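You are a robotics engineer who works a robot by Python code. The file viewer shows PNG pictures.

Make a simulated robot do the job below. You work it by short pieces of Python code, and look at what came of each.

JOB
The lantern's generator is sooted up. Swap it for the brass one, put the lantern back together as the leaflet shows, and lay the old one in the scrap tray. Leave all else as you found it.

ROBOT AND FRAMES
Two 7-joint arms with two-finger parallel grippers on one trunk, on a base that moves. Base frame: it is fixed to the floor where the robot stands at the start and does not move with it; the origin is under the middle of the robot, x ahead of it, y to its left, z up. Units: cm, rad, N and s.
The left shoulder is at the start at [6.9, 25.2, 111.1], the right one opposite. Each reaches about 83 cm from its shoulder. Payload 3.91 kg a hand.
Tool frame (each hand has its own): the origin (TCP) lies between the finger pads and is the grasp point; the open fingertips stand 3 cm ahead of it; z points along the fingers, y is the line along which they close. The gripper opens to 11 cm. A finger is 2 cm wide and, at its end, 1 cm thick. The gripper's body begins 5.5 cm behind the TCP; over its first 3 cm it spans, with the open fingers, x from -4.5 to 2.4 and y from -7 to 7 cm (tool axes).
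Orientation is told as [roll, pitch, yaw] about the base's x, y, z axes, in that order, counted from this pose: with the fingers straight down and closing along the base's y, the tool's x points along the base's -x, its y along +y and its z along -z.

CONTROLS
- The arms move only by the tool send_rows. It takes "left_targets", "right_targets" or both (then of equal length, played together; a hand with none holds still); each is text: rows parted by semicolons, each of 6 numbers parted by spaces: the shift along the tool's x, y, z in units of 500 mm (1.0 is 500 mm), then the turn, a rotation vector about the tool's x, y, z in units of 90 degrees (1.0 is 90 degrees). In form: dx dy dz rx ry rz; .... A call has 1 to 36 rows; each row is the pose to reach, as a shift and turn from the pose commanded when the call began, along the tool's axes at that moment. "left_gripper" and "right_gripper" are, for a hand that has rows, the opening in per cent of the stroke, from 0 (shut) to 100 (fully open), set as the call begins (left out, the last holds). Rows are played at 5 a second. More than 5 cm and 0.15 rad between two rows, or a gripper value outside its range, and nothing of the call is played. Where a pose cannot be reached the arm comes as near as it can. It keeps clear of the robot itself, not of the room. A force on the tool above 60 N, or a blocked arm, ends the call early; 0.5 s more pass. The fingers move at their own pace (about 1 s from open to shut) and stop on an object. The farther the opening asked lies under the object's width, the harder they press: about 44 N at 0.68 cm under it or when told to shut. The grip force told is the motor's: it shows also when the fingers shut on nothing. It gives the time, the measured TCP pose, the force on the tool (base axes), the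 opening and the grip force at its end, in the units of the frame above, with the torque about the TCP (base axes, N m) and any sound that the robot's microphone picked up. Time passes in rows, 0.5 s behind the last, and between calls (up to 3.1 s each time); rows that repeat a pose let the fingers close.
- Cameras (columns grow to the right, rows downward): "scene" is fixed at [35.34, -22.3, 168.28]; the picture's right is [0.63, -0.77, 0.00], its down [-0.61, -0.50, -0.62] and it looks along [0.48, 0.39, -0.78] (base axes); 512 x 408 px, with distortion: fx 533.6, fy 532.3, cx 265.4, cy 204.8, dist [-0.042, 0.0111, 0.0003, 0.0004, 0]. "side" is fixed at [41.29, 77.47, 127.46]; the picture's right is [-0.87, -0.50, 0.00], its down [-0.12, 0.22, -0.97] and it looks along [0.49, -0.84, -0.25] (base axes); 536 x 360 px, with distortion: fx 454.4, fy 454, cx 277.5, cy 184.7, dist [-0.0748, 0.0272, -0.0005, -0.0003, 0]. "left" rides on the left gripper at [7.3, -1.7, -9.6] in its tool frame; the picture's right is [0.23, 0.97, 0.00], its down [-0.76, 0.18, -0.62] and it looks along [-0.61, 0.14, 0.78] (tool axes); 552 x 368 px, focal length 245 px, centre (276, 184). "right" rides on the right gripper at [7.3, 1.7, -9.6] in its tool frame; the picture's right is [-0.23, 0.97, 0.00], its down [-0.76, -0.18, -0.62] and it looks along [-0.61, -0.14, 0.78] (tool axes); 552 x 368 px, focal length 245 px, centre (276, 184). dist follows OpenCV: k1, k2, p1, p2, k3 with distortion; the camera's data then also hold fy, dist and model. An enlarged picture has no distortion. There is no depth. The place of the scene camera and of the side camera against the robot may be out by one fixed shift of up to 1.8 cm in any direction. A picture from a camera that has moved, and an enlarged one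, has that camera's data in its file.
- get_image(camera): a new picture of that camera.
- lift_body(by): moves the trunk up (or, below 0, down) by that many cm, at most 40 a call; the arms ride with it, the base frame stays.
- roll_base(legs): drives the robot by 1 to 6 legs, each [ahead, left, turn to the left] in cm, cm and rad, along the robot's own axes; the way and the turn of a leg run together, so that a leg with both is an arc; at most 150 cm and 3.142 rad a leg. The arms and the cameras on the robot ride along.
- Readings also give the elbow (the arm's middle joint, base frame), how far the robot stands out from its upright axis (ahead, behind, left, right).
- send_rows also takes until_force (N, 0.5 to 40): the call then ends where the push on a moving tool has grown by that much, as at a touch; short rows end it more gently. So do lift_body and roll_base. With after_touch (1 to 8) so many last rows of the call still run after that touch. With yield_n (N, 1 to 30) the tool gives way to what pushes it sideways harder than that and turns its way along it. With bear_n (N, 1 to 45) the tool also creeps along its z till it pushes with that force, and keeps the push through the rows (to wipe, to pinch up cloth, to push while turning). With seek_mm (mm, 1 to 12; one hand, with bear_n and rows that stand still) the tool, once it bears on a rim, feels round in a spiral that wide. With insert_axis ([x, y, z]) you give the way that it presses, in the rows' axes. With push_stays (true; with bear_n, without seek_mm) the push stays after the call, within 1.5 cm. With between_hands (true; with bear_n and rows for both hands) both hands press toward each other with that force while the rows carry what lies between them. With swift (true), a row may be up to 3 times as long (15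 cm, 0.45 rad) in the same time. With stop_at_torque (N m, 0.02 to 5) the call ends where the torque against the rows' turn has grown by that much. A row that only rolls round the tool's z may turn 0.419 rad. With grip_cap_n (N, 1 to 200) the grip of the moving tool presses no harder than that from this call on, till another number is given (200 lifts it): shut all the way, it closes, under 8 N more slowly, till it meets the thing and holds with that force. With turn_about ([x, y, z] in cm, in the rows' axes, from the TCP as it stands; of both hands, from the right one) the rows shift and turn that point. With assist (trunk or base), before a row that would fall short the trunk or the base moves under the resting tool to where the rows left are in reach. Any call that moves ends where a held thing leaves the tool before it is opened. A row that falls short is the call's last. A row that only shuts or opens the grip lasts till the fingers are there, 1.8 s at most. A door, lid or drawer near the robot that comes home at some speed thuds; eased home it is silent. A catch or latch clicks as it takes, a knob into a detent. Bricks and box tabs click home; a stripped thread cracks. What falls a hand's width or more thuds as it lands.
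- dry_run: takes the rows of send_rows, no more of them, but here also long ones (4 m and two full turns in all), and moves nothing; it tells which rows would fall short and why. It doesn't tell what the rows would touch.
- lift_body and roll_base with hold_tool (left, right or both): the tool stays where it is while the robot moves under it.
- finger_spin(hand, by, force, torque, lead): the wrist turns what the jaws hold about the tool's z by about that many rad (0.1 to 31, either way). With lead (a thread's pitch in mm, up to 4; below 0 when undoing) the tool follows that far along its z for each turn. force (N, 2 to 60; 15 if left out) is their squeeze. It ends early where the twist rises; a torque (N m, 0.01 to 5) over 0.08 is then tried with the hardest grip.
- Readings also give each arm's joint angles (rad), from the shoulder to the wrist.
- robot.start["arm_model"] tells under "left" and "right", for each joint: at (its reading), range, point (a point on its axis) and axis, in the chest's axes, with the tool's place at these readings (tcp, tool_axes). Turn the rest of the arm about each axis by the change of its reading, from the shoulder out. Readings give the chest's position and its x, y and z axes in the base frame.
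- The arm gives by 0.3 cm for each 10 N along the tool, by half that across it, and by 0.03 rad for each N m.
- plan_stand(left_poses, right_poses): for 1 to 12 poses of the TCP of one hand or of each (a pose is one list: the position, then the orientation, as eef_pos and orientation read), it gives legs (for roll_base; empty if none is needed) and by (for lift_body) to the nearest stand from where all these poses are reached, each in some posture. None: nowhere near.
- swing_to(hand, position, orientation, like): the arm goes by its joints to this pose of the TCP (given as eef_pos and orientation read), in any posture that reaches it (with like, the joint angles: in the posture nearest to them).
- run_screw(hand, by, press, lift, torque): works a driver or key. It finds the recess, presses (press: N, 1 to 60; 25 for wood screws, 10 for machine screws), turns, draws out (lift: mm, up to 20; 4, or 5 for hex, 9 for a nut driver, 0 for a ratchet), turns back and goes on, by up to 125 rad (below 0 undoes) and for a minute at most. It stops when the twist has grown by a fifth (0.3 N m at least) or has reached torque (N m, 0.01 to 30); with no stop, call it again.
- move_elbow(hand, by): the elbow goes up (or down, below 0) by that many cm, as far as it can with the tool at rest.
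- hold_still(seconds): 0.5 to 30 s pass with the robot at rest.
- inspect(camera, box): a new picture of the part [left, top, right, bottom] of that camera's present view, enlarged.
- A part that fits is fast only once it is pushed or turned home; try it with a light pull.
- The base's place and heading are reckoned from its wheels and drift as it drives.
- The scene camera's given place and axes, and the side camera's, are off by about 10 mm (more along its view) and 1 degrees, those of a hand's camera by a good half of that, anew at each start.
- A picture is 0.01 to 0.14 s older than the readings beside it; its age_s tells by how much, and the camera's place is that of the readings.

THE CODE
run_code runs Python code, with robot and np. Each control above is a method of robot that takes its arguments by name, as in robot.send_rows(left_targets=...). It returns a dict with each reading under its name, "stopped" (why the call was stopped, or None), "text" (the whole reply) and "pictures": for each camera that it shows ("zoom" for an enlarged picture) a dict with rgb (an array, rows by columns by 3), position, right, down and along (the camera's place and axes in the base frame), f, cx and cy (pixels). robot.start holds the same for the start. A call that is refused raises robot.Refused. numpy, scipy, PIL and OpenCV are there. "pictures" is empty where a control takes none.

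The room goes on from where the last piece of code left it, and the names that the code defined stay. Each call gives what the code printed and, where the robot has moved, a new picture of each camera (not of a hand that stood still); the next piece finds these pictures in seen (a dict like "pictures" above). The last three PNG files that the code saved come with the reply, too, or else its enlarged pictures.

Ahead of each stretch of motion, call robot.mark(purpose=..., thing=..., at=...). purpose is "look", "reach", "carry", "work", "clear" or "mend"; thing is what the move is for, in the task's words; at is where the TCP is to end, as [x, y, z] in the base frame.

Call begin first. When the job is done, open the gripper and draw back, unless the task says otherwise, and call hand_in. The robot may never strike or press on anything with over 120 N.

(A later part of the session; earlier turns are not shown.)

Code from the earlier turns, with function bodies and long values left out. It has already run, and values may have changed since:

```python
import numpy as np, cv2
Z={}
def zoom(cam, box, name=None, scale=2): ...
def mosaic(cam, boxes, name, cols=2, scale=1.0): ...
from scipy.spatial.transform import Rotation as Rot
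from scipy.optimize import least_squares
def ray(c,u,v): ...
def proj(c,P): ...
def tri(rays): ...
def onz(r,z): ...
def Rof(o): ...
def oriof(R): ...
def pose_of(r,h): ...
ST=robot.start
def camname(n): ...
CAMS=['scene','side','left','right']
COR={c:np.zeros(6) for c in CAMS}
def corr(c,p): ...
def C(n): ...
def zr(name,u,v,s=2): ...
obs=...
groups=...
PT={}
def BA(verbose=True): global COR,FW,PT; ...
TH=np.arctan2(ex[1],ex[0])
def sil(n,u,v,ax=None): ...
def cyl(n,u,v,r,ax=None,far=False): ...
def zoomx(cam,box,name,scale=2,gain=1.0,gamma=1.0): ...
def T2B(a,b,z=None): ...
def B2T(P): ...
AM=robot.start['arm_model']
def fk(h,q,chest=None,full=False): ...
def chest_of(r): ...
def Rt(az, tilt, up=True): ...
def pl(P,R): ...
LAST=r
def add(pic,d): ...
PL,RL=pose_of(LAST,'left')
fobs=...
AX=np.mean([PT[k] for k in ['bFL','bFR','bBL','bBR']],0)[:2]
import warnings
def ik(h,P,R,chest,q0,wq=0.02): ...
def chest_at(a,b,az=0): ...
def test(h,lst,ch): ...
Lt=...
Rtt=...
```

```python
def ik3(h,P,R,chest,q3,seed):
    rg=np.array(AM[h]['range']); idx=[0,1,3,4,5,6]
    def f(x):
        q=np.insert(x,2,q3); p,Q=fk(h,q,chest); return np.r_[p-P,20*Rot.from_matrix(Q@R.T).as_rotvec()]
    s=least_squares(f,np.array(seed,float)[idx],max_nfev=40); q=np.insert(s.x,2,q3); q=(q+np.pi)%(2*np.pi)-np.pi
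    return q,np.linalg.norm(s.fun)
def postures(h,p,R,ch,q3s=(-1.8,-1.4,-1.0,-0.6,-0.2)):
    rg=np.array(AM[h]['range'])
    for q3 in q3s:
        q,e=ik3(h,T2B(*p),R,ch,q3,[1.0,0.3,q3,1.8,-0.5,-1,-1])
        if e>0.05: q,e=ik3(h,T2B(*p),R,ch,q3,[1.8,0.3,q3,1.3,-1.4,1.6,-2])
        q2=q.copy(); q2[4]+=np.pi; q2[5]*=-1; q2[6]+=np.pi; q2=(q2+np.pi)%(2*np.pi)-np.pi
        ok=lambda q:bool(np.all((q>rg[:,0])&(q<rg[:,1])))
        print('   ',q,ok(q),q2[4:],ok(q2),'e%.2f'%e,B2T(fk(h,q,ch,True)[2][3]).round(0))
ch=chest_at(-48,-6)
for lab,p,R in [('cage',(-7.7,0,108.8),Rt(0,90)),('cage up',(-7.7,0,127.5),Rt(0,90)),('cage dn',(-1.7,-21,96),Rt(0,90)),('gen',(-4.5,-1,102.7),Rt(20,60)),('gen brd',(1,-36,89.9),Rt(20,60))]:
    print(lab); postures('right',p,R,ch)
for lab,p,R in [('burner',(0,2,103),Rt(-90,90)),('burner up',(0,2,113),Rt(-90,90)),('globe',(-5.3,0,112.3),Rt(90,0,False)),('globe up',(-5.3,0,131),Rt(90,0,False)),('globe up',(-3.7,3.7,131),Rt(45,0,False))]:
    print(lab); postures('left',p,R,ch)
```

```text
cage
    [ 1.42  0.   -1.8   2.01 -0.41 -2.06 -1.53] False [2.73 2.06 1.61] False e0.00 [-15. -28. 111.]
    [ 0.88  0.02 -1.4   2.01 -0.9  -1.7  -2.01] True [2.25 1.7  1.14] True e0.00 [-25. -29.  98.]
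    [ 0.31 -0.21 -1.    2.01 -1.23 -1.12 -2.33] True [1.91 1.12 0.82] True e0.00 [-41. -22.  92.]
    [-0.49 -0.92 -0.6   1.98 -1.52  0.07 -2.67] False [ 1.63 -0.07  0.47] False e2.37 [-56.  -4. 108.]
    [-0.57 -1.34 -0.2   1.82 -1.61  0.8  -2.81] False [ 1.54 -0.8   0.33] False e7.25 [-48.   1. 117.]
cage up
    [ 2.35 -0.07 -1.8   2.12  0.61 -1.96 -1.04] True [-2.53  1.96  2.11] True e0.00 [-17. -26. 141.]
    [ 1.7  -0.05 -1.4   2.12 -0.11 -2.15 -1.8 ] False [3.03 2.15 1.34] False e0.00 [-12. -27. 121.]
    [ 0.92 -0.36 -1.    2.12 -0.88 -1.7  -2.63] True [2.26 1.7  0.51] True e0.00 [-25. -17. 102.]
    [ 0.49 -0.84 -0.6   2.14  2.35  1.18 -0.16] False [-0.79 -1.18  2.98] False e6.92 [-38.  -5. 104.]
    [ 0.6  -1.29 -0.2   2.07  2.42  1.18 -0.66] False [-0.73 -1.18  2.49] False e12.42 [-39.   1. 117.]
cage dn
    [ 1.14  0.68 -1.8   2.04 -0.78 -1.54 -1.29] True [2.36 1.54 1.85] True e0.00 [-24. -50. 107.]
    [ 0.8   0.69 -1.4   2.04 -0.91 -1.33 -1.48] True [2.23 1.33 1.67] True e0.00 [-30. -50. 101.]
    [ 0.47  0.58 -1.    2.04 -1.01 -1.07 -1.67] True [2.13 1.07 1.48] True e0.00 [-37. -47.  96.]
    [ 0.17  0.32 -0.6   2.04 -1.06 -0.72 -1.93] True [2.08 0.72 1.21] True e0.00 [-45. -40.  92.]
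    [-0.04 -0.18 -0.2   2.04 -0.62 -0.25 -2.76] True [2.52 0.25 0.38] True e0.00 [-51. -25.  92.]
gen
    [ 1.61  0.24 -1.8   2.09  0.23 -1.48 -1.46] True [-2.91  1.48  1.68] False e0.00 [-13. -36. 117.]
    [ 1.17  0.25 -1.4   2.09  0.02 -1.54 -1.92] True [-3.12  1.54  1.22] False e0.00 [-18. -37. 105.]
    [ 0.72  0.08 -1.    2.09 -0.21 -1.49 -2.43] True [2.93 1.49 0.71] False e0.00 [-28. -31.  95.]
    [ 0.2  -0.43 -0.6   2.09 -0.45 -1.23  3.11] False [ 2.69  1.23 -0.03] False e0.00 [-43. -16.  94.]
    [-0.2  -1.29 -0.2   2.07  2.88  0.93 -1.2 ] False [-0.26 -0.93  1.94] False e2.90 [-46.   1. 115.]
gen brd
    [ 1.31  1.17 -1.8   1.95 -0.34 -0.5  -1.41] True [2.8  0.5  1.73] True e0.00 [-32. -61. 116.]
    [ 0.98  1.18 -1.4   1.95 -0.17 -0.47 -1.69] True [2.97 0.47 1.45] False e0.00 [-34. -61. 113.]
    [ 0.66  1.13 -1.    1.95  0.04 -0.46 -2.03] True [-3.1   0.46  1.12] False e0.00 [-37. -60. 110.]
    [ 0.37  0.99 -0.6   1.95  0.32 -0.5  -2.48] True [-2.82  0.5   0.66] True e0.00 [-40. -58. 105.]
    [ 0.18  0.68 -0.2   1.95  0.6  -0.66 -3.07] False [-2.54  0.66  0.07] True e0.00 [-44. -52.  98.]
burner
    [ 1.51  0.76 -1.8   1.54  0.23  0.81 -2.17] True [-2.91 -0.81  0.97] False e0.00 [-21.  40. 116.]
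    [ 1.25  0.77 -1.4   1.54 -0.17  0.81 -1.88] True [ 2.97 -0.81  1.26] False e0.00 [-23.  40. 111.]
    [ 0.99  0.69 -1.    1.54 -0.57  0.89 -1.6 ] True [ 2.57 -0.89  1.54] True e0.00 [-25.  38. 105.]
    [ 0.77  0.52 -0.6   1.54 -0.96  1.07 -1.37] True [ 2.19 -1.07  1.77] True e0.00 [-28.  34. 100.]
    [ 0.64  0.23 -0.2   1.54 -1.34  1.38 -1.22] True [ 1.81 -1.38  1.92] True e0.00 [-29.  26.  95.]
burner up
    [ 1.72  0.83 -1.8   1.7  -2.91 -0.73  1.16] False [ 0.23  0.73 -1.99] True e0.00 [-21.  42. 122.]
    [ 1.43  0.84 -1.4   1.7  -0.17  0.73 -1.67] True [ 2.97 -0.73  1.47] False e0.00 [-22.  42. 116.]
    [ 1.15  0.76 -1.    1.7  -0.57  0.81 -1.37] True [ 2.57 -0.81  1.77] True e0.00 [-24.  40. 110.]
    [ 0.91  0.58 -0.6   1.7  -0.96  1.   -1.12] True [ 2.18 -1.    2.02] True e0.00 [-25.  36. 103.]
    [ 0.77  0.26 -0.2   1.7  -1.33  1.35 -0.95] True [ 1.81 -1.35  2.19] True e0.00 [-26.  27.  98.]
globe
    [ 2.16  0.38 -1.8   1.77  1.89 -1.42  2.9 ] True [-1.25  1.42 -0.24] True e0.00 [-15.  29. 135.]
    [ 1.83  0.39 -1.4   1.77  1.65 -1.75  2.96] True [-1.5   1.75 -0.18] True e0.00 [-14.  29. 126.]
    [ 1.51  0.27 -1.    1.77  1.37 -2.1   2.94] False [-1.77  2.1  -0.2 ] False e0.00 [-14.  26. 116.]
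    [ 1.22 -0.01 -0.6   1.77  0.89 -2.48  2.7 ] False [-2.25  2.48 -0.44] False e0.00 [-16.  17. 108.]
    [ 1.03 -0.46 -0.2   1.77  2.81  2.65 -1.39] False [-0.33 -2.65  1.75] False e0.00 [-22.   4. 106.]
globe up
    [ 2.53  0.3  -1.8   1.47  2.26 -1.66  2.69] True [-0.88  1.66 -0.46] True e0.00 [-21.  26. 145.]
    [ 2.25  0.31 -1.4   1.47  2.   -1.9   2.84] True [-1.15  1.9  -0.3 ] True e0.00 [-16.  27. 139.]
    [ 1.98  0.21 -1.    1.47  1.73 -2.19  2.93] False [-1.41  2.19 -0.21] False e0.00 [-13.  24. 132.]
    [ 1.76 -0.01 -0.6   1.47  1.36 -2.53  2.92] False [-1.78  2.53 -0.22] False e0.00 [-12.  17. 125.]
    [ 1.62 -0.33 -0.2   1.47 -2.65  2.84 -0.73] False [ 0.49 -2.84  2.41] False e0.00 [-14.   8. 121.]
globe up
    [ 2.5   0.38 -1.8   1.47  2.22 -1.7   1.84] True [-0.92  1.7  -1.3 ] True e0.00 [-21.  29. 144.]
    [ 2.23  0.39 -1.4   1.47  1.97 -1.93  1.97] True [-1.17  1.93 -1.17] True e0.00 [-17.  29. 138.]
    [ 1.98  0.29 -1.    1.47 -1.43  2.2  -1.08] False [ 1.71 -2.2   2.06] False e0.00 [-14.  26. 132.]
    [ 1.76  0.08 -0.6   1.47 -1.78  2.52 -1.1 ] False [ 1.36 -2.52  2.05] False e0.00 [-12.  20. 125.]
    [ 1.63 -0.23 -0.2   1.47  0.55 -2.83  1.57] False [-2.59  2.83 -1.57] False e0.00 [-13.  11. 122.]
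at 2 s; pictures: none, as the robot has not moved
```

```python
def margin(h,p,R,ch):
    rg=np.array(AM[h]['range']); best={}
    for q3 in np.arange(-2.2,-0.3,0.2):
        q,e=ik3(h,T2B(*p),R,ch,q3,[1.0,0.3,q3,1.8,-0.5,-1,-1])
        if e>0.05: q,e=ik3(h,T2B(*p),R,ch,q3,[1.8,0.3,q3,1.3,-1.4,1.6,-2])
        if e>0.05: continue
        q2=q.copy(); q2[4]+=np.pi; q2[5]*=-1; q2[6]+=np.pi; q2=(q2+np.pi)%(2*np.pi)-np.pi
        for k in (q,q2):
            if abs(k[4])<2.0: best[round(q3,1)]=(min((k-rg[:,0]).min(),(rg[:,1]-k).min()),k)
    return ' '.join('%.1f:%.2f(%.1f)'%(k,v[0],v[1][5]) for k,v in best.items())
for a0,b0 in [(-48,-6),(-49,0)]:
  ch=chest_at(a0,b0); print(a0,b0)
  for h,az,tl in [('right',0,70),('right',60,90),('right',60,75),('left',0,75),('left',-60,90)]:
    for z in (108.5,127):
        R=Rt(az,tl); p=np.array([-4.8*np.cos(np.radians(az)),-4.8*np.sin(np.radians(az)),z]); p=B2T(T2B(*p)-3*R[:,2])
        print(h,az,tl,z,margin(h,p,R,ch))
```

```text
-48 -6
right 0 70 108.5 -2.2:0.04(-1.5) -2.0:0.17(-1.8) -1.8:0.00(-2.0) -1.6:-0.05(-2.1) -1.4:-0.01(-2.0) -1.2:0.14(-1.9) -1.0:0.13(-1.6)
right 0 70 127 -2.2:-1.88(0.8) -2.0:0.07(1.3) -1.8:0.36(-1.6) -1.6:0.17(-1.8) -1.4:-0.04(-2.1) -1.2:-0.20(-2.2) -1.0:-0.23(-2.2) -0.8:-0.21(-1.9)
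right 60 90 108.5 -2.2:0.37(-0.7) -2.0:0.39(-0.6) -1.8:0.39(-0.4) -1.6:0.39(-0.3) -1.4:0.39(-0.3) -1.2:0.39(-0.2) -1.0:0.27(-0.3) -0.8:-0.11(-0.4) -0.6:0.19(-0.6) -0.4:0.39(-0.8)
right 60 90 127 -2.2:0.27(-0.5) -2.0:0.27(-0.4) -1.8:0.27(-0.4) -1.6:0.27(-0.4) -1.4:0.27(-0.4) -1.2:0.27(-0.5) -1.0:0.27(-0.6) -0.8:0.27(-0.7) -0.6:0.13(-0.9) -0.4:-0.09(-1.1)
right 60 75 108.5 -2.2:0.33(-0.5) -2.0:0.33(-0.4) -1.8:0.33(-0.4) -1.6:0.33(-0.4) -1.4:0.33(-0.5) -1.2:0.33(-0.5) -1.0:0.19(-0.6) -0.8:-0.01(-0.8) -0.6:-0.06(-0.9) -0.4:0.16(-1.1)
right 60 75 127 -2.2:0.32(-0.2) -2.0:0.32(-0.3) -1.8:0.32(-0.4) -1.6:0.32(-0.5) -1.4:0.32(-0.6) -1.2:0.32(-0.7) -1.0:0.32(-0.8) -0.8:0.30(-1.0) -0.6:0.17(-1.2) -0.4:0.00(-1.4)
left 0 75 108.5 -2.2:0.10(-1.9) -2.0:0.00(-2.0) -1.8:-0.02(-2.0) -1.6:0.00(-2.0) -1.4:0.07(-1.9) -1.2:0.12(-1.8) -1.0:0.12(-1.7) -0.8:0.12(-1.4) -0.6:-0.15(-0.9)
left 0 75 127 -2.2:-0.04(-1.2) -2.0:0.11(-1.5) -1.8:0.11(-1.7) -1.6:0.11(-1.9) -1.4:-0.04(-2.0) -1.2:-0.16(-2.2) -1.0:-0.23(-2.2) -0.8:-0.19(-2.2) -0.6:-0.31(-1.7)
left -60 90 108.5 -2.2:0.09(0.5) -2.0:0.07(0.4) -1.8:0.04(0.3) -1.6:-0.03(0.2) -1.4:-0.12(0.2) -1.2:0.27(0.1) -1.0:0.36(0.1) -0.8:0.36(0.2) -0.6:0.36(0.3) -0.4:0.36(0.5)
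left -60 90 127 -2.2:0.24(-0.2) -2.0:0.04(0.1) -1.8:0.24(-0.0) -1.6:0.24(-0.1) -1.4:0.24(-0.1) -1.2:0.24(0.2) -1.0:0.24(0.3) -0.8:0.24(0.4) -0.6:0.24(0.5) -0.4:0.24(0.7)
-49 0
right 0 70 108.5 -2.2:0.29(-1.7) -2.0:0.14(-1.9) -1.8:0.02(-2.0) -1.6:-0.02(-2.0) -1.4:0.01(-2.0) -1.2:0.11(-1.9) -1.0:0.29(-1.7) -0.8:0.08(-1.4)
right 0 70 127 -2.2:-0.13(1.0) -2.0:0.16(-1.3) -1.8:0.31(-1.6) -1.6:0.19(-1.8) -1.4:-0.00(-2.0) -1.2:-0.16(-2.2) -1.0:-0.24(-2.2) -0.8:-0.16(-2.2)
right 60 90 108.5 -2.2:0.34(0.6) -2.0:0.39(0.5) -1.8:0.39(0.3) -1.6:0.39(0.2) -1.4:0.39(-0.1) -1.2:0.39(-0.1) -1.0:-0.05(-0.1) -0.8:0.14(-0.3) -0.6:0.39(0.4) -0.4:0.39(0.6)
right 60 90 127 -2.2:0.27(-0.4) -2.0:0.27(-0.3) -1.8:0.27(-0.2) -1.6:0.27(-0.2) -1.4:0.27(-0.2) -1.2:0.27(-0.3) -1.0:0.27(-0.4) -0.8:0.22(-0.5) -0.6:0.07(-0.7) -0.4:-0.07(-0.9)
right 60 75 108.5 -2.2:0.33(-0.3) -2.0:0.33(-0.2) -1.8:0.33(-0.2) -1.6:0.33(-0.3) -1.4:0.33(-0.3) -1.2:0.22(-0.4) -1.0:0.04(-0.5) -0.8:-0.11(-0.6) -0.6:-0.02(-0.8) -0.4:0.13(-1.0)
right 60 75 127 -2.2:0.32(-0.1) -2.0:0.32(-0.2) -1.8:0.32(0.3) -1.6:0.32(0.4) -1.4:0.32(0.5) -1.2:0.32(0.6) -1.0:0.32(0.7) -0.8:0.32(0.9) -0.6:0.32(1.0) -0.4:0.32(1.3)
left 0 75 108.5 -2.2:0.21(-1.8) -2.0:0.04(-2.0) -1.8:-0.02(-2.0) -1.6:-0.01(-2.0) -1.4:0.07(-1.9) -1.2:0.21(-1.8) -1.0:0.29(-1.6) -0.8:0.09(-1.2)
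left 0 75 127 -2.2:-0.11(-1.1) -2.0:0.19(-1.4) -1.8:0.28(-1.7) -1.6:0.11(-1.9) -1.4:-0.06(-2.1) -1.2:-0.18(-2.2) -1.0:-0.19(-2.2) -0.8:0.00(-2.0)
left -60 90 108.5 -2.2:0.34(0.6) -2.0:0.39(0.5) -1.8:0.39(0.3) -1.6:0.39(0.2) -1.4:0.39(-0.1) -1.2:0.39(-0.1) -1.0:-0.05(-0.1) -0.8:0.14(-0.3) -0.6:0.39(0.4) -0.4:0.39(0.6)
left -60 90 127 -2.2:0.27(-0.4) -2.0:0.27(-0.3) -1.8:0.27(-0.2) -1.6:0.27(-0.2) -1.4:0.27(-0.2) -1.2:0.27(-0.3) -1.0:0.27(-0.4) -0.8:0.22(-0.5) -0.6:0.07(-0.7) -0.4:-0.07(-0.9)
at 2 s; pictures: none, as the robot has not moved
```

```python
robot.mark(purpose='reach',thing='lantern top nut',at=[72.6,-0.4,119.5])
r=robot.roll_base(legs=[[23.5,1.3,-0.158]])
print(r['text']); LAST=r
```

```text
time_s: 4.3
left_eef_pos: [77.97, 7.94, 126.91]
left_orientation: [-0.001, -0.002, -0.162]
left_contact_force: [0.6, -0.5, -0.7]
left_wrist_torque: [0.03, -0.02, -0.02]
left_opening: 10.98
left_grasp_force: 0.1
left_joint angles: [2.04, 0.44, -1.278, 1.269, -1.461, 2.012, -2.255]
left_elbow: [61.36, 30.51, 132.57]
right_eef_pos: [61.87, -20.83, 128.59]
right_orientation: [-0.002, 0.0, -0.163]
right_contact_force: [0.1, 0.5, -0.5]
right_wrist_torque: [0.0, 0.01, 0.0]
right_opening: 10.99
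right_grasp_force: 0.1
right_joint angles: [2.075, 0.522, -1.213, 1.7, -1.23, 2.019, -1.841]
right_elbow: [47.55, -44.45, 133.53]
trunk travel left (down, up): [-49.2, 2.2]
robot x, y, heading: [23.75, -0.1, -0.16]
stands out: [57.4, 28.0, 44.5, 46.8]
chest position: [23.92, -0.63, 124.25]
chest axes: [[0.9629, -0.1579, -0.2187], [0.1618, 0.9868, 0.0], [0.2158, -0.0354, 0.9758]]
at 4 s; pictures: scene, right, left, side
```

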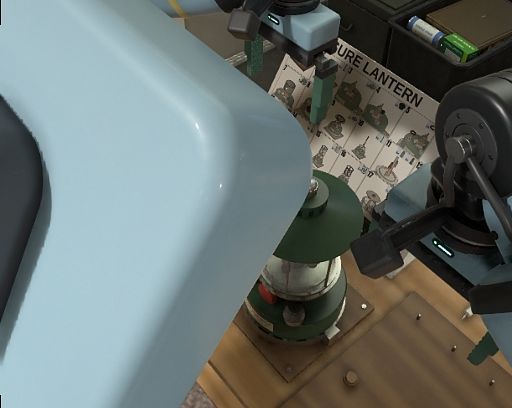

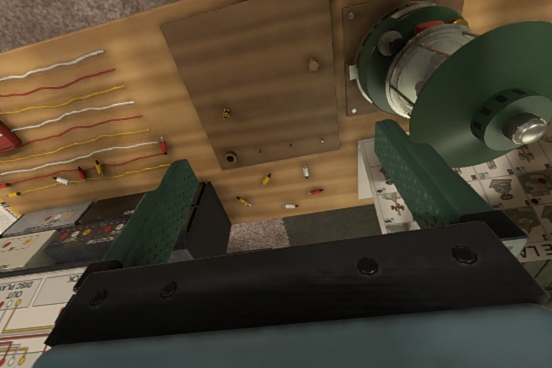

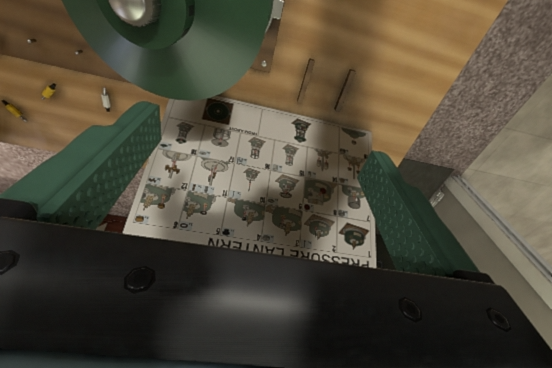

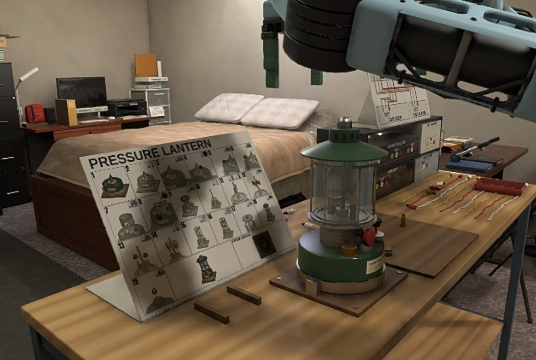

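```python
S1=LAST
zoom('right',[150,0,400,190],'rG')
zoom('right',[440,70,552,165],'rH')
zoom('left',[10,0,220,140],'lG')
```

```text
at 4 s; pictures: rG.png, rH.png, lG.png
```

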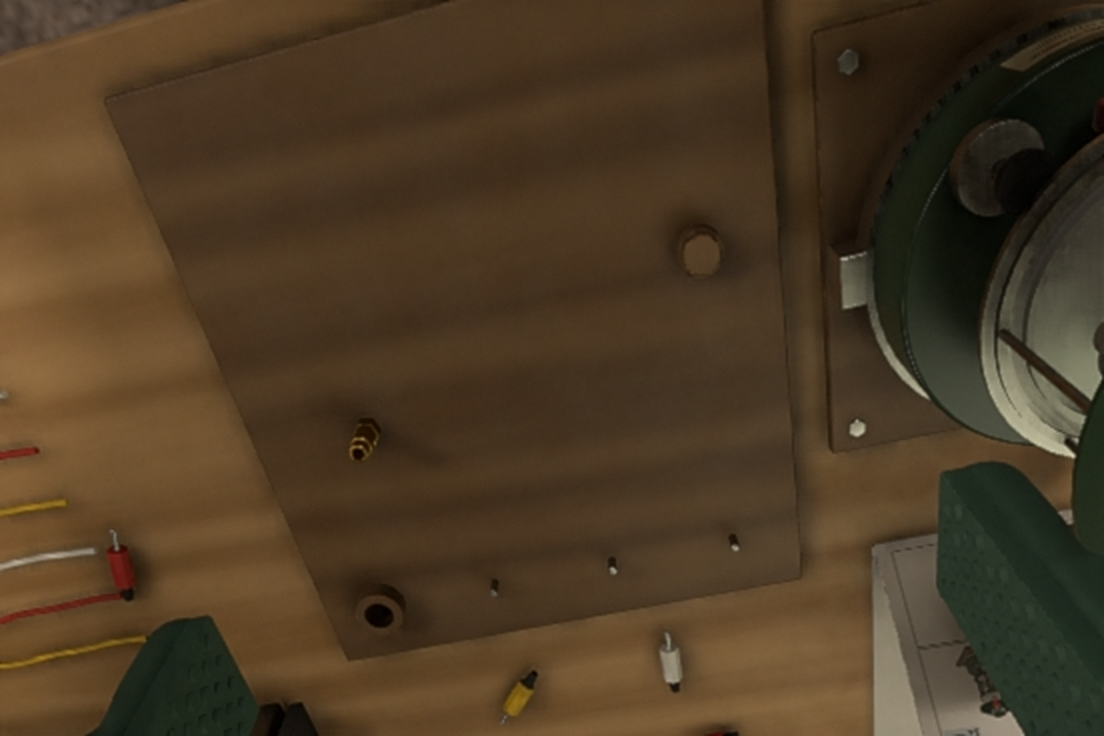

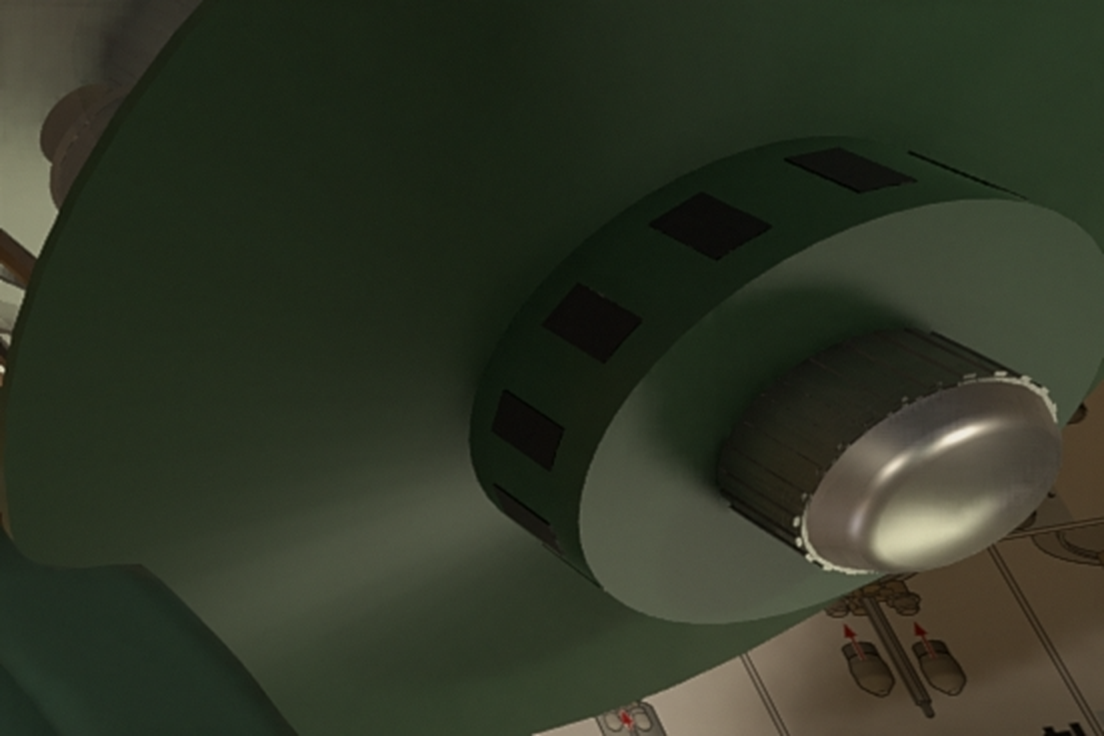

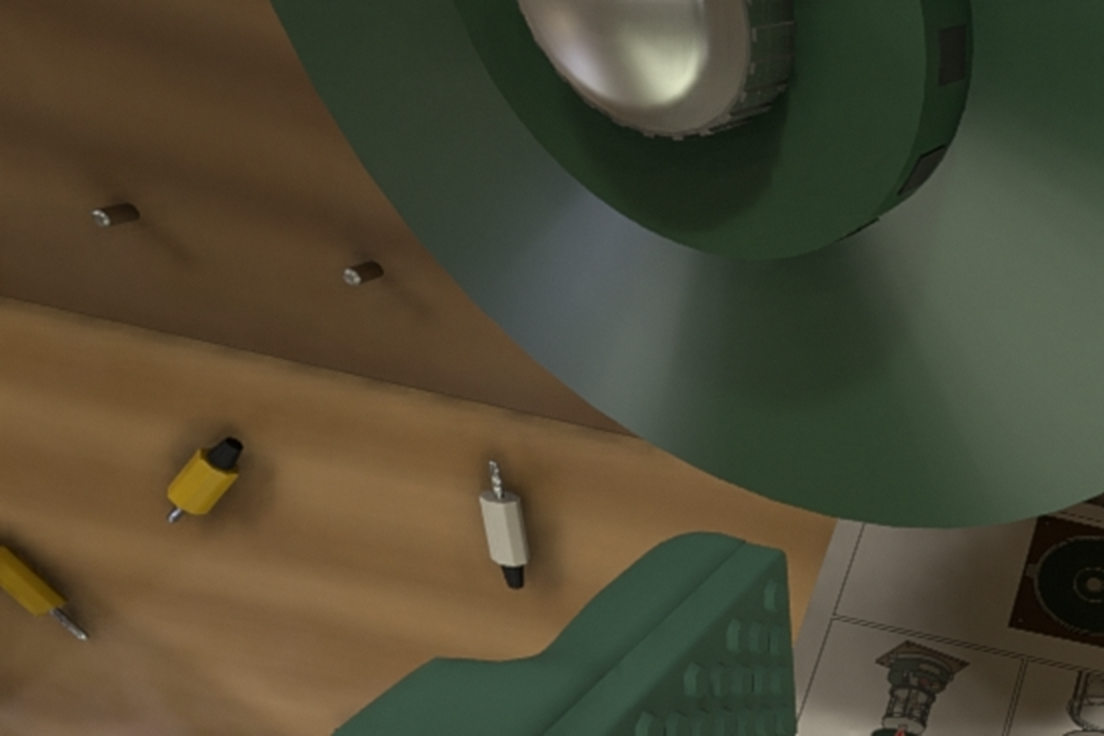

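```python
zoom('left',[150,45,390,205],'lH')
zoom('side',[250,40,380,140],'sdF3')
zoom('scene',[235,25,360,135],'scF3')
```

```text
at 4 s; pictures: lH.png, sdF3.png, scF3.png
```

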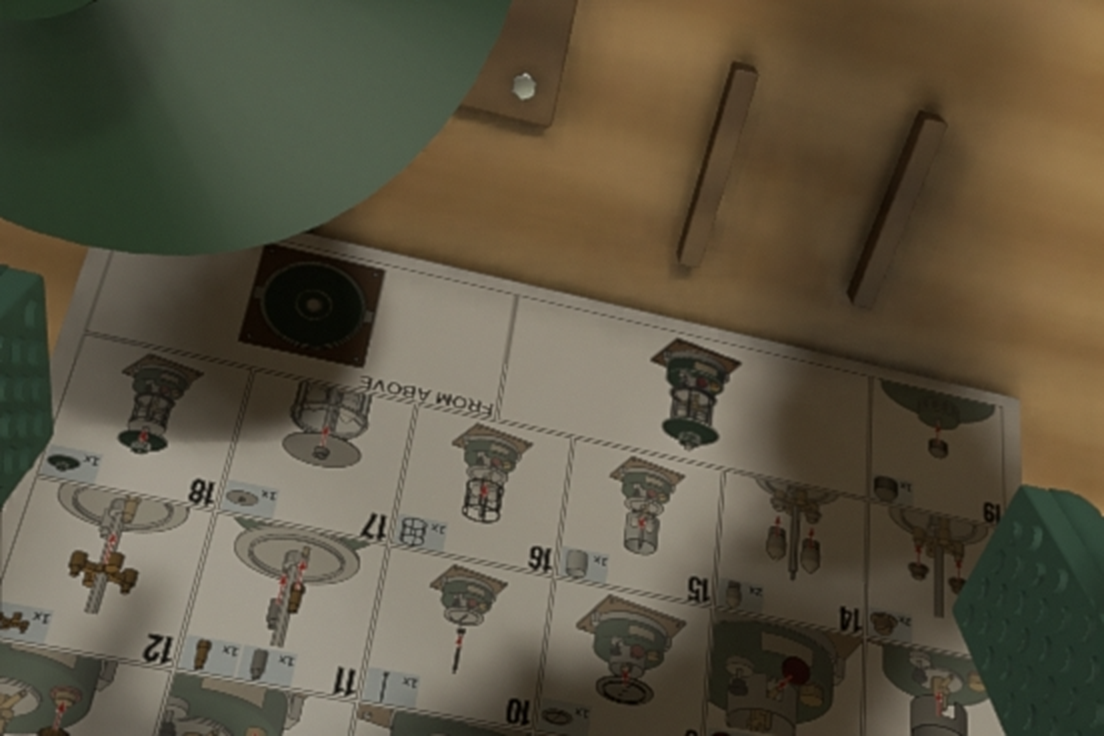

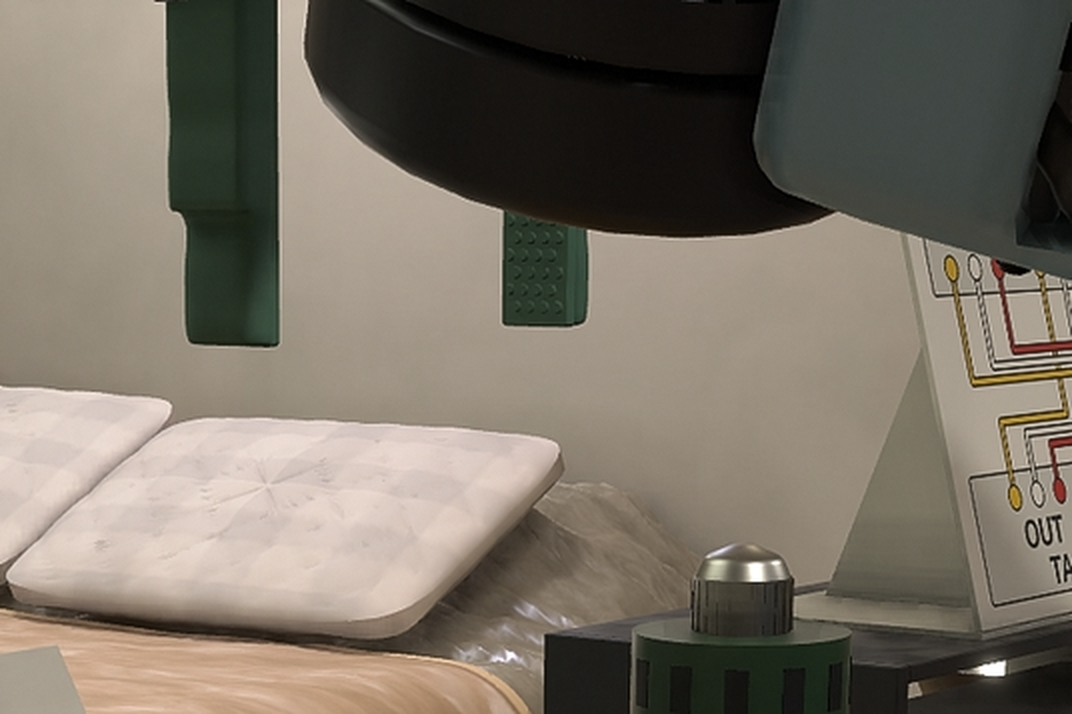

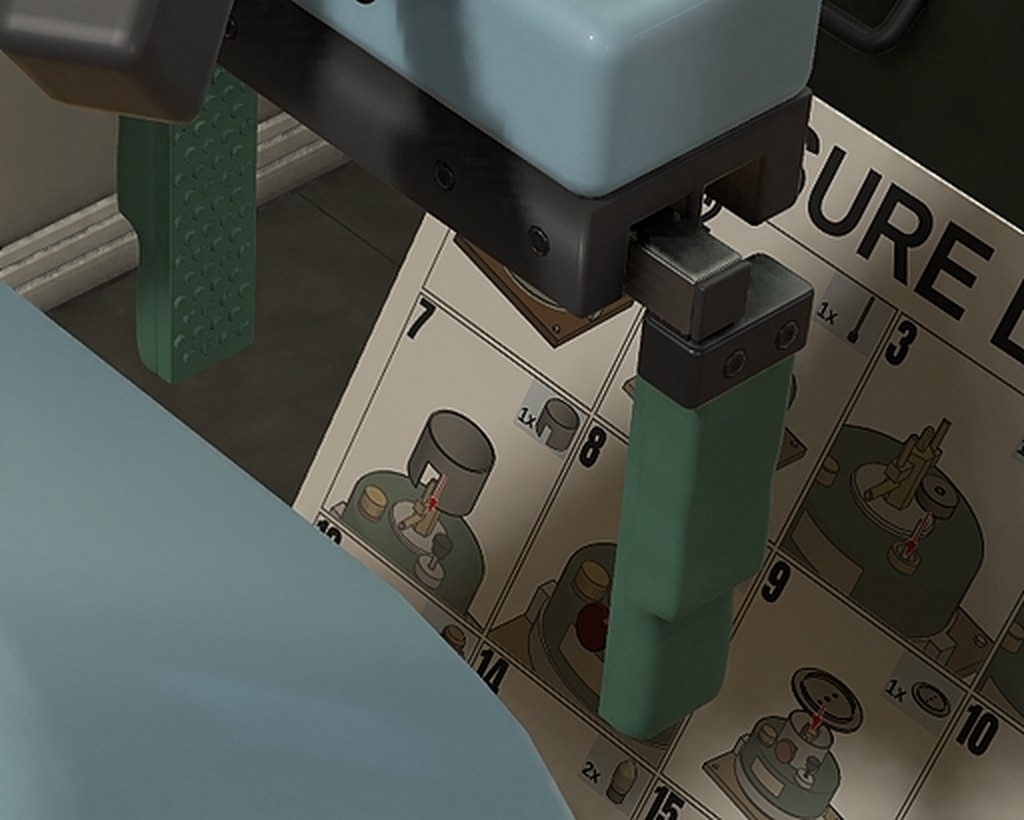

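```python
STATE={}   # picture -> state id ; states: id -> (epoch)
for n in Z: STATE[n]='s0'
for n in ['rC','lC','sdF2','rD','rE','scF2']: STATE[n]='s0b'
for n in ['rG','rH','lG','lH','sdF3','scF3']: STATE[n]='s1'
READ={'s0':ST,'s1':S1}
EPOCH={'s0':0,'s0b':0,'s1':1}
READ['s0b']={'left_eef_pos':[52.39,17.29,127.01],'left_orientation':[-0.003,-0.001,0.001],'right_eef_pos':[41.14,-13.95,128.57],'right_orientation':[0,0.001,0],'left_opening':10.98,'right_opening':10.99}
add('rG',{'bFR':(848,62),'bBR':(857,429),'peg':(702,255),'brdFR':(105,101),'brdBL':(801,578),'brdBR':(347,660),'gen':(358,453),'pin1':(735,547),'pin2':(613,571),'pin3':(494,593),'wR':(38,451),'wY':(66,503),'wW2':(95,552),'plBR':(833,452)})
add('lG',{'pin2':(351,277),'pin3':(100,217)})
add('lH',{'bBL':(524,87),'plBL':(551,126),'r1a':(946,123),'r1b':(926,120),'r1c':(874,309),'r1d':(855,305),'LBL':(1019,399)})
add('sc2',{'sl171':(402,388),'sl201':(472,427),'sl231':(555,432),'sl261':(627,405)})
add('rH',{'sl171':(851,170),'sl201':(710,226),'sl231':(592,322),'sl261':(527,429)})
add('sdA',{'sl171':(648,235),'sl81':(451,240),'sl51':(404,231)})
add('lG',{'sl81':(953,55),'sl51':(923,169)})
groups.append(['sl171','sl201','sl231','sl261','sl81','sl51'])
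# finger corner observations: (picture,u,v,hand,sx,sy)
FO=[(f[0],f[1],f[2],'right' if f[0][0]=='r' else 'left',f[6],f[7]) for f in fobs]
FO+=[('sdF3',502,325,'left',-1,-1),('sdF3',569,326,'left',1,-1),('sdF3',280,346,'left',1,1),('scF3',173,385,'left',1,1),('scF3',254,344,'left',-1,1)]
CIRC={'crown':[('sc2',365,268),('sc2',684,268),('sc2',524,391),('sc2',420,184),('sc2',640,188),('sdA',391,166),('sdA',667,169),('sdA',528,183),
   ('rH',579,515),('rH',705,623),('rH',985,199),('rH',700,322),('rH',1100,262),('lG',770,259),('lG',600,203),('lG',924,60),('lG',490,80)],
 'brim':[('sc2',72,410),('sc2',940,470),('sc2',540,786),('sc2',500,96),('sdA',135,372),('sdA',919,388),('lG',940,528),('lG',500,330),('lG',272,0),('lH',160,255),('lH',450,122)]}
CP={'crown':np.array([*AX,116.1,2.77]),'brim':np.array([*AX,111.9,7.95])}
PAR={'w':np.array([0.96,3.0]),'ep':np.zeros(3)}
for c in CAMS: PAR['c'+c]=np.r_[COR[c],0.]
def rigid(par,st,h):
    # world transform of a hand's reported frame
    p=np.array(READ[st][h+'_eef_pos']); e=par.get('h'+st+h,np.zeros(6))
    R=Rot.from_rotvec(e[3:]).as_matrix(); t=p+e[:3]-R@p
    if EPOCH[st]==0:
        ep=par['ep']; Rz=Rot.from_euler('z',ep[2]).as_matrix(); c0=np.array([24.,0,0]); R,t=Rz@R,Rz@(t-c0)+c0+[ep[0],ep[1],0]
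    return R,t
def camof(par,n):
    cn=camname(n); p=par['c'+cn]; c=corr(Z[n],p[:6]); c['f']=c['f']*(1+p[6])
    if 'fy' in c: c['fy']=c['fy']*(1+p[6])
    if cn in('left','right') and n in STATE:
        R,t=rigid(par,STATE[n],cn); c['position']=R@c['position']+t
        for k in('right','down','along'): c[k]=R@c[k]
    return c
def C(n): return camof(PAR,n)
ANG=np.linspace(0,2*np.pi,361)
def circdist(c,cp,uv):
    Q=proj(c,np.c_[cp[0]+cp[3]*np.cos(ANG),cp[1]+cp[3]*np.sin(ANG),np.full(361,cp[2])])*2
    A=Q[:-1]; D=Q[1:]-A; L2=(D**2).sum(1); out=[]
    for p in uv:
        t=np.clip(((p-A)*D).sum(1)/L2,0,1); E=p-(A+t[:,None]*D); d=np.hypot(*E.T); i=d.argmin()
        out.append(d[i]*np.sign(D[i,0]*E[i,1]-D[i,1]*E[i,0]))
    return np.array(out)
ZFIX=[]  # (point name, z, sigma)
def BA2(verbose=True,sp=0.08,sr=0.003):
    for n in obs:
        if n not in PT:
            rs=[zr(*a) for a in obs[n]]; PT[n]=tri(rs)[0]
    for n in obs: PAR['p'+n]=PT[n]
    for n in CIRC: PAR['o'+n]=CP[n]
    for n in {a[0] for o in list(obs.values())+list(CIRC.values()) for a in o}:
        if camname(n) in('left','right'): PAR.setdefault('h'+STATE[n]+camname(n),np.zeros(6))
    for f in FO: PAR.setdefault('h'+STATE[f[0]]+f[3],np.zeros(6))
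    keys=list(PAR); off=np.cumsum([0]+[len(PAR[k]) for k in keys])
    un=lambda x:{k:x[off[i]:off[i+1]] for i,k in enumerate(keys)}
    bypic={}
    for n in obs:
        for a in obs[n]: bypic.setdefault(a[0],[]).append((n,a[1],a[2]))
    def res(x,lab=None):
        par=un(x); cc={}; out=[]
        def G(n):
            if n not in cc: cc[n]=camof(par,n)
            return cc[n]
        for pic,l in bypic.items():
            e=proj(G(pic),np.array([par['p'+a[0]] for a in l]))*2-np.array([a[1:] for a in l]); out.append(e.ravel()/1.7)
            if lab is not None: lab+=[(a[0],pic,ee) for a,ee in zip(l,e)]
        for n,u,v,h,sx,sy in FO:
            st=STATE[n]; p,R=pose_of(READ[st],h); A,t=rigid(par,st,h)
            e=proj(G(n),A@(p+R@[sx*par['w'][0],sy*READ[st][h+'_opening']/2,par['w'][1]])+t)[0]*2-[u,v]; out.append(e/2.5)
            if lab is not None: lab.append(('f',n,e))
        for k,l in CIRC.items():
            for pic in sorted({a[0] for a in l}):
                e=circdist(G(pic),par['o'+k],np.array([a[1:] for a in l if a[0]==pic],float)); out.append(e/3)
                if lab is not None: lab.append((k,pic,e))
        for g in groups:
            z=np.array([par['p'+n][2] for n in g]); out.append((z-z.mean())/0.03)
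        for n,z,s in ZFIX: out.append([(par[n][2]-z)/s])
        for k in keys:
            v=par[k]
            if k[0]=='c':
                s=(1.4,0.017,0.003) if k[1]=='s' else (0.6,0.009,0.01)
                out+=[v[:3]/s[0]/[1,1,1.5],v[3:6]/s[1],[v[6]/s[2]]]
            if k[0]=='h': out+=[v[:3]/sp,v[3:]/sr]
        out+=[(par['w']-[1.0,3])/[0.1,0.05],par['ep']/[0.7,0.7,0.01]]
        return np.concatenate(out)
    s=least_squares(res,np.concatenate([PAR[k] for k in keys]),loss='soft_l1',f_scale=2,x_scale='jac',max_nfev=25)
    PAR.update(un(s.x)); sd=un(np.sqrt(np.diag(np.linalg.pinv(s.jac.T@s.jac))))
    for n in obs: PT[n]=PAR['p'+n]
    for n in CIRC: CP[n]=PAR['o'+n]
    lab=[]; res(s.x,lab)
    if verbose:
        print('cost',s.cost,len(s.fun)-len(s.x))
        for k in keys:
            v=PAR[k]
            if k[0] in 'ch': print(k,v[:3],np.degrees(v[3:6]),v[6:]*100)
            elif k[0]!='p' or k[1:] in('bFL','bFR','bBL','bBR','gen','brdFL','brdBR','peg'): print(k,v,sd[k])
        print([(a,b,e.round(0).tolist()) for a,b,e in lab if np.abs(e).max()>3.5])
import time; t0=time.time(); BA2(); print(time.time()-t0,PAR['ep'][2])
print(np.mean([PT[k] for k in ['bFL','bFR','bBL','bBR']],0))
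```

```text
cost 935.7848565042318 279
w [0.95 3.  ] [0.01 0.05]
ep [ 0.25 -0.44  0.  ] [0.12 0.17 0.  ]
cscene [ 1.36  0.71 -1.18] [-0.09  0.29 -1.67] [-0.05]
cside [ 1.4  -0.58  0.87] [-0.71 -1.1   0.03] [0.13]
cleft [0.41 0.06 1.42] [-0.07  0.26  0.03] [-0.24]
cright [ 0.08 -0.18  0.15] [ 0.22 -0.24 -0.63] [-0.9]
pbFL [65.45  9.15 87.05] [0.13 0.11 0.15]
pbFR [62.76 -7.9  87.05] [0.13 0.12 0.15]
pbBL [82.49  6.44 87.02] [0.15 0.11 0.15]
pbBR [ 79.76 -10.63  87.04] [0.15 0.12 0.15]
ppeg [ 67.76 -16.23  87.98] [0.13 0.13 0.15]
pbrdFL [ 56.46 -10.43  86.46] [0.14 0.13 0.16]
pbrdBR [ 83.74 -45.33  86.47] [0.26 0.26 0.16]
pgen [ 70.39 -36.36  89.66] [0.18 0.2  0.18]
ocrown [ 72.73  -0.68 116.14   2.77] [0.09 0.08 0.09 0.01]
obrim [ 72.7   -0.66 111.8    8.02] [0.09 0.08 0.11 0.03]
hs0bright [ 0.06  0.02 -0.14] [0.06 0.22 0.19] []
hs0right [ 0.02 -0.02  0.02] [-0.01  0.09  0.01] []
hs1right [-0.1   0.03  0.17] [-0.25 -0.24 -0.08] []
hs0bleft [-0.02 -0.02 -0.17] [ 0.22  0.21 -0.22] []
hs0left [-0.06  0.01  0.07] [ 0.02 -0.03 -0.17] []
hs1left [ 0.1  -0.01  0.02] [-0.07 -0.13  0.18] []
[('plFR', 'sc1', [1.0, 4.0]), ('plFR', 'rA', [4.0, -0.0]), ('brdFR', 'rG', [2.0, 11.0]), ('brdBR', 'rG', [5.0, 4.0]), ('gen', 'rG', [4.0, 10.0]), ('wR', 'rG', [-96.0, -159.0]), ('wY', 'rG', [-87.0, -148.0]), ('wW2', 'rG', [-82.0, -138.0]), ('brdFR', 'sdD', [6.0, -2.0]), ('wW2', 'sdD', [-5.0, 1.0]), ('f', 'sdF', [-6.0, 2.0]), ('f', 'sdF3', [-4.0, -1.0]), ('crown', 'lG', [-1.0, 1.0, 4.0, 1.0]), ('crown', 'rH', [-2.0, -1.0, 3.0, -2.0, -4.0]), ('crown', 'sc2', [4.0, 1.0, 0.0, -7.0, 3.0])]
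30.24422287940979 0.004665844810232167
[72.61 -0.73 87.04]
at 4 s; pictures: none, as the robot has not moved
```

```python
for k in ['wR','wY','wW2']: obs[k]=[a for a in obs[k] if a[0]!='rG']
add('rG',{'wR2':(38,451)})
BA2(); print(PAR['ep'][2])
print(np.mean([PT[k] for k in ['bFL','bFR','bBL','bBR']],0))
```

```text
cost 59.89907342524574 275
w [0.95 3.  ] [0.01 0.05]
ep [ 0.23 -0.04 -0.  ] [0.11 0.15 0.  ]
cscene [ 1.35  0.81 -0.84] [ 0.04  0.2  -1.39] [0.09]
cside [ 0.7  -0.32  1.39] [-0.48 -0.55  0.11] [-0.02]
cleft [0.38 0.06 1.43] [-0.06  0.39  0.09] [-0.41]
cright [-0.07 -0.15  0.04] [ 0.3   0.25 -0.6 ] [-0.24]
pbFL [65.4   9.36 87.34] [0.12 0.1  0.14]
pbFR [62.64 -7.58 87.34] [0.11 0.11 0.14]
pbBL [82.28  6.57 87.32] [0.13 0.11 0.14]
pbBR [ 79.49 -10.34  87.34] [0.14 0.11 0.14]
ppeg [ 67.55 -15.87  88.27] [0.12 0.11 0.15]
pbrdFL [ 56.34 -10.05  86.77] [0.12 0.11 0.15]
pbrdBR [ 83.21 -44.6   86.77] [0.22 0.23 0.15]
pgen [ 69.82 -35.65  90.14] [0.15 0.17 0.16]
ocrown [ 72.6   -0.56 116.2    2.77] [0.07 0.07 0.09 0.01]
obrim [ 72.58  -0.53 111.88   7.97] [0.08 0.08 0.11 0.03]
hs0bright [ 0.03  0.   -0.11] [0.07 0.13 0.09] []
hs0right [-0.01  0.02  0.11] [-0.09 -0.05 -0.01] []
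hs1right [-0.04 -0.    0.07] [-0.08 -0.02  0.1 ] []
hs0bleft [ 0.02 -0.04 -0.23] [ 0.18  0.17 -0.08] []
hs0left [-0.04  0.02  0.07] [-0.04 -0.09 -0.04] []
hs1left [ 0.04  0.01 -0.  ] [ 0.   -0.06 -0.06] []
[('plFR', 'sc1', [1.0, 5.0]), ('f', 'sdF', [-5.0, 1.0]), ('f', 'sdF3', [-4.0, 0.0]), ('crown', 'sc2', [3.0, 0.0, -0.0, -8.0, 3.0])]
-0.0028075624849650187
[72.45 -0.5  87.33]
at 4 s; pictures: none, as the robot has not moved
```

```python
from scipy.spatial.transform import Slerp
AX=np.array([72.55,-0.54]); TZ=86.3; BZ=86.77
def cur(h): return pose_of(LAST,h)
def plan(h,wps,v=4.0,w=0.135,acc=1.6,vend=0.35,blend=4.0,start=None,n=None):
    """wps: list of (P,R or None). Returns the row poses on a rounded path with eased speed."""
    P0,Q0=start or cur(h); Ps=[np.array(P0,float)]; Qs=[Q0]
    for P,Q in wps: Ps.append(np.array(P,float)); Qs.append(Qs[-1] if Q is None else Q)
    K=v/w
    L=[max(np.linalg.norm(Ps[i+1]-Ps[i]),K*Rot.from_matrix(Qs[i].T@Qs[i+1]).magnitude(),1e-4) for i in range(len(Ps)-1)]
    S=np.r_[0,np.cumsum(L)]; sl=Slerp(S,Rot.from_matrix(Qs)); Ps=np.array(Ps)
    lin=lambda s:np.array([np.interp(s,S,Ps[:,k]) for k in range(3)]).T
    bl=np.broadcast_to(blend,(max(len(S)-2,1),))
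    def at(s):
        for i in range(1,len(S)-1):
            b=min(bl[i-1],L[i-1]/2,L[i]/2)
            if b>0 and abs(s-S[i])<b:
                t=(s-S[i]+b)/(2*b); A,B=lin(S[i]-b),lin(S[i]+b)
                qa=Slerp([0,1],sl([S[i]-b,S[i]]))(t); qb=Slerp([0,1],sl([S[i],min(S[i]+b,S[-1])]))(t)
                return (1-t)**2*A+2*t*(1-t)*Ps[i]+t*t*B, Slerp([0,1],Rot.concatenate([qa,qb]))(t).as_matrix()
        return lin(s),sl(min(s,S[-1])).as_matrix()
    g=np.linspace(0,S[-1],400); ve=min(vend,v)
    sp=np.minimum(v,np.minimum(np.sqrt(ve**2+2*acc*g),np.sqrt(ve**2+2*acc*0.6*(S[-1]-g))))
    T=np.r_[0,np.cumsum(np.diff(g)/((sp[1:]+sp[:-1])/2))]; N=n or int(np.ceil(T[-1]))
    return [at(np.interp(T[-1]*k/N,T,g)) for k in range(1,N+1)]
def rowtxt(h,poses,start=None):
    P0,Q0=start or cur(h)
    return '; '.join(' '.join('%.5f'%x for x in np.r_[Q0.T@(P-P0)/50,Rot.from_matrix(Q0.T@Q).as_rotvec()/(np.pi/2)]) for P,Q in poses)
def show(r=None,hs=('left','right')):
    r=r or LAST
    print('t',r['time_s'],'stopped:',r['stopped'],'chest',r['chest position'],'base',r['robot x, y, heading'])
    for h in hs:
        print(h,'T',B2T(r[h+'_eef_pos']),'B',r[h+'_eef_pos'],r[h+'_orientation'],'F',r[h+'_contact_force'],'M',r[h+'_wrist_torque'],'open',r[h+'_opening'],'grip',r[h+'_grasp_force'],'q',np.round(r[h+'_joint angles'],2))
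    known=('time_s','left_','right_','trunk','robot x','stands','chest')
    ex=[l for l in r['text'].split('\n') if not l.startswith(known)]
    if ex: print(ex)
def send(left=None,right=None,lg=None,rg=None,dry=False,quiet=False,**kw):
    global LAST
    a={}
    if left is not None and right is not None:
        n=max(len(left),len(right)); left=list(left)+[left[-1]]*(n-len(left)); right=list(right)+[right[-1]]*(n-len(right))
    if left is not None: a['left_targets']=rowtxt('left',left)
    if right is not None: a['right_targets']=rowtxt('right',right)
    if dry:
        r=robot.dry_run(**a); print('dry',len(left or right),r['text']); return r
    if lg is not None: a['left_gripper']=lg
    if rg is not None: a['right_gripper']=rg
    LAST=robot.send_rows(**a,**kw)
    if not quiet: show(hs=[h for h,x in(('left',left),('right',right)) if x is not None])
    return LAST
def mark(p,t,at): robot.mark(purpose=p,thing=t,at=[round(float(x),1) for x in at])
NS=[1]
def newstate():
    for k,v in READ.items():
        if v is LAST: return k
    NS[0]+=1; k='s%d'%NS[0]; READ[k]=LAST; EPOCH[k]=1; return k
def look(cam,box,name,gain=1.0,gamma=1.0):
    z=zoomx(cam,box,name,2,gain,gamma); STATE[name]=newstate(); return z
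def camnow(cam):
    z=robot.get_image(camera=cam)['pictures'][cam]; n={'scene':'sc','side':'sd','left':'l','right':'r'}[cam]+'_now'; Z[n]=z; STATE.pop(n,None); return C(n)
def lookat(cam,P,name,half=46,gain=1.0,gamma=1.0):
    c=camnow(cam); u,v=proj(c,P)[0]; H,W=c['rgb'].shape[:2]; hh=half*H/W
    u=np.clip(u,half,W-half); v=np.clip(v,hh,H-hh)
    return look(cam,[u-half,v-hh,u+half,v+hh],name,gain,gamma)
RN=Rt(0,0,False)
pr=plan('right',[([72.6,-0.55,126.5],RN),([72.6,-0.55,123.5],RN)],v=3.5)
pL=plan('left',[(T2B(-4,23,125),Rt(-25,0,False))])
send(left=pL,right=pr,dry=True)
```

```text
dry 10 every row is in reach
at 4 s; pictures: scene, side
```

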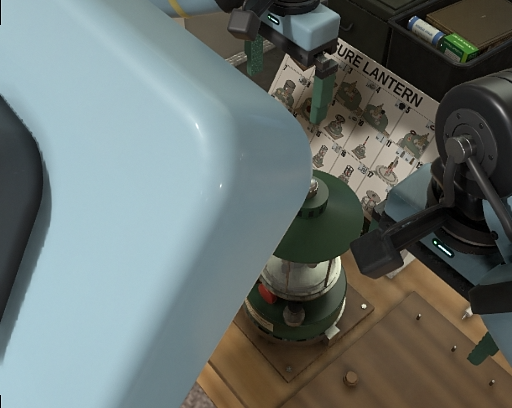

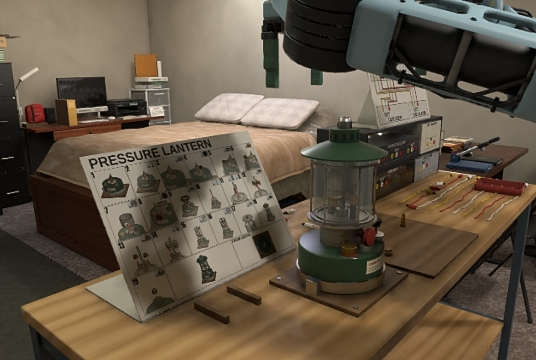

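```python
mark('reach','lantern top nut',[72.6,-0.55,119.5])
send(left=pL,right=pr,lg=70,rg=40)
lookat('side',[72.6,-0.55,119.5],'sdN')
lookat('right',[72.6,-0.55,118],'rN',half=110)
```

```text
t 6.6 stopped: None chest [23.89, -0.59, 124.57] base [23.78, -0.11, -0.16]
left T [ -4.17  22.98 125.24] B [72.1, 22.81, 125.24] [0.002, 0.001, -0.595] F [0.0, -0.7, -0.1] M [-0.02, 0.01, 0.01] open 7.69 grip 0.1 q [ 2.23  0.93 -1.57  1.7  -1.25  1.89 -2.76]
right T [  0.04  -0.18 123.6 ] B [72.56, -0.72, 123.6] [-0.002, 0.002, -0.164] F [-0.1, -0.4, -0.2] M [-0.02, 0.0, -0.01] open 4.38 grip 0.1 q [ 2.16 -0.14 -1.55  0.94 -1.25  1.76 -2.03]
["left joints allow a turn about the tool's z of: [0.175, -5.934]", "right joints allow a turn about the tool's z of: [4.189, -0.873]"]
at 7 s; pictures: scene, right, left, side, sdN.png, rN.png
```

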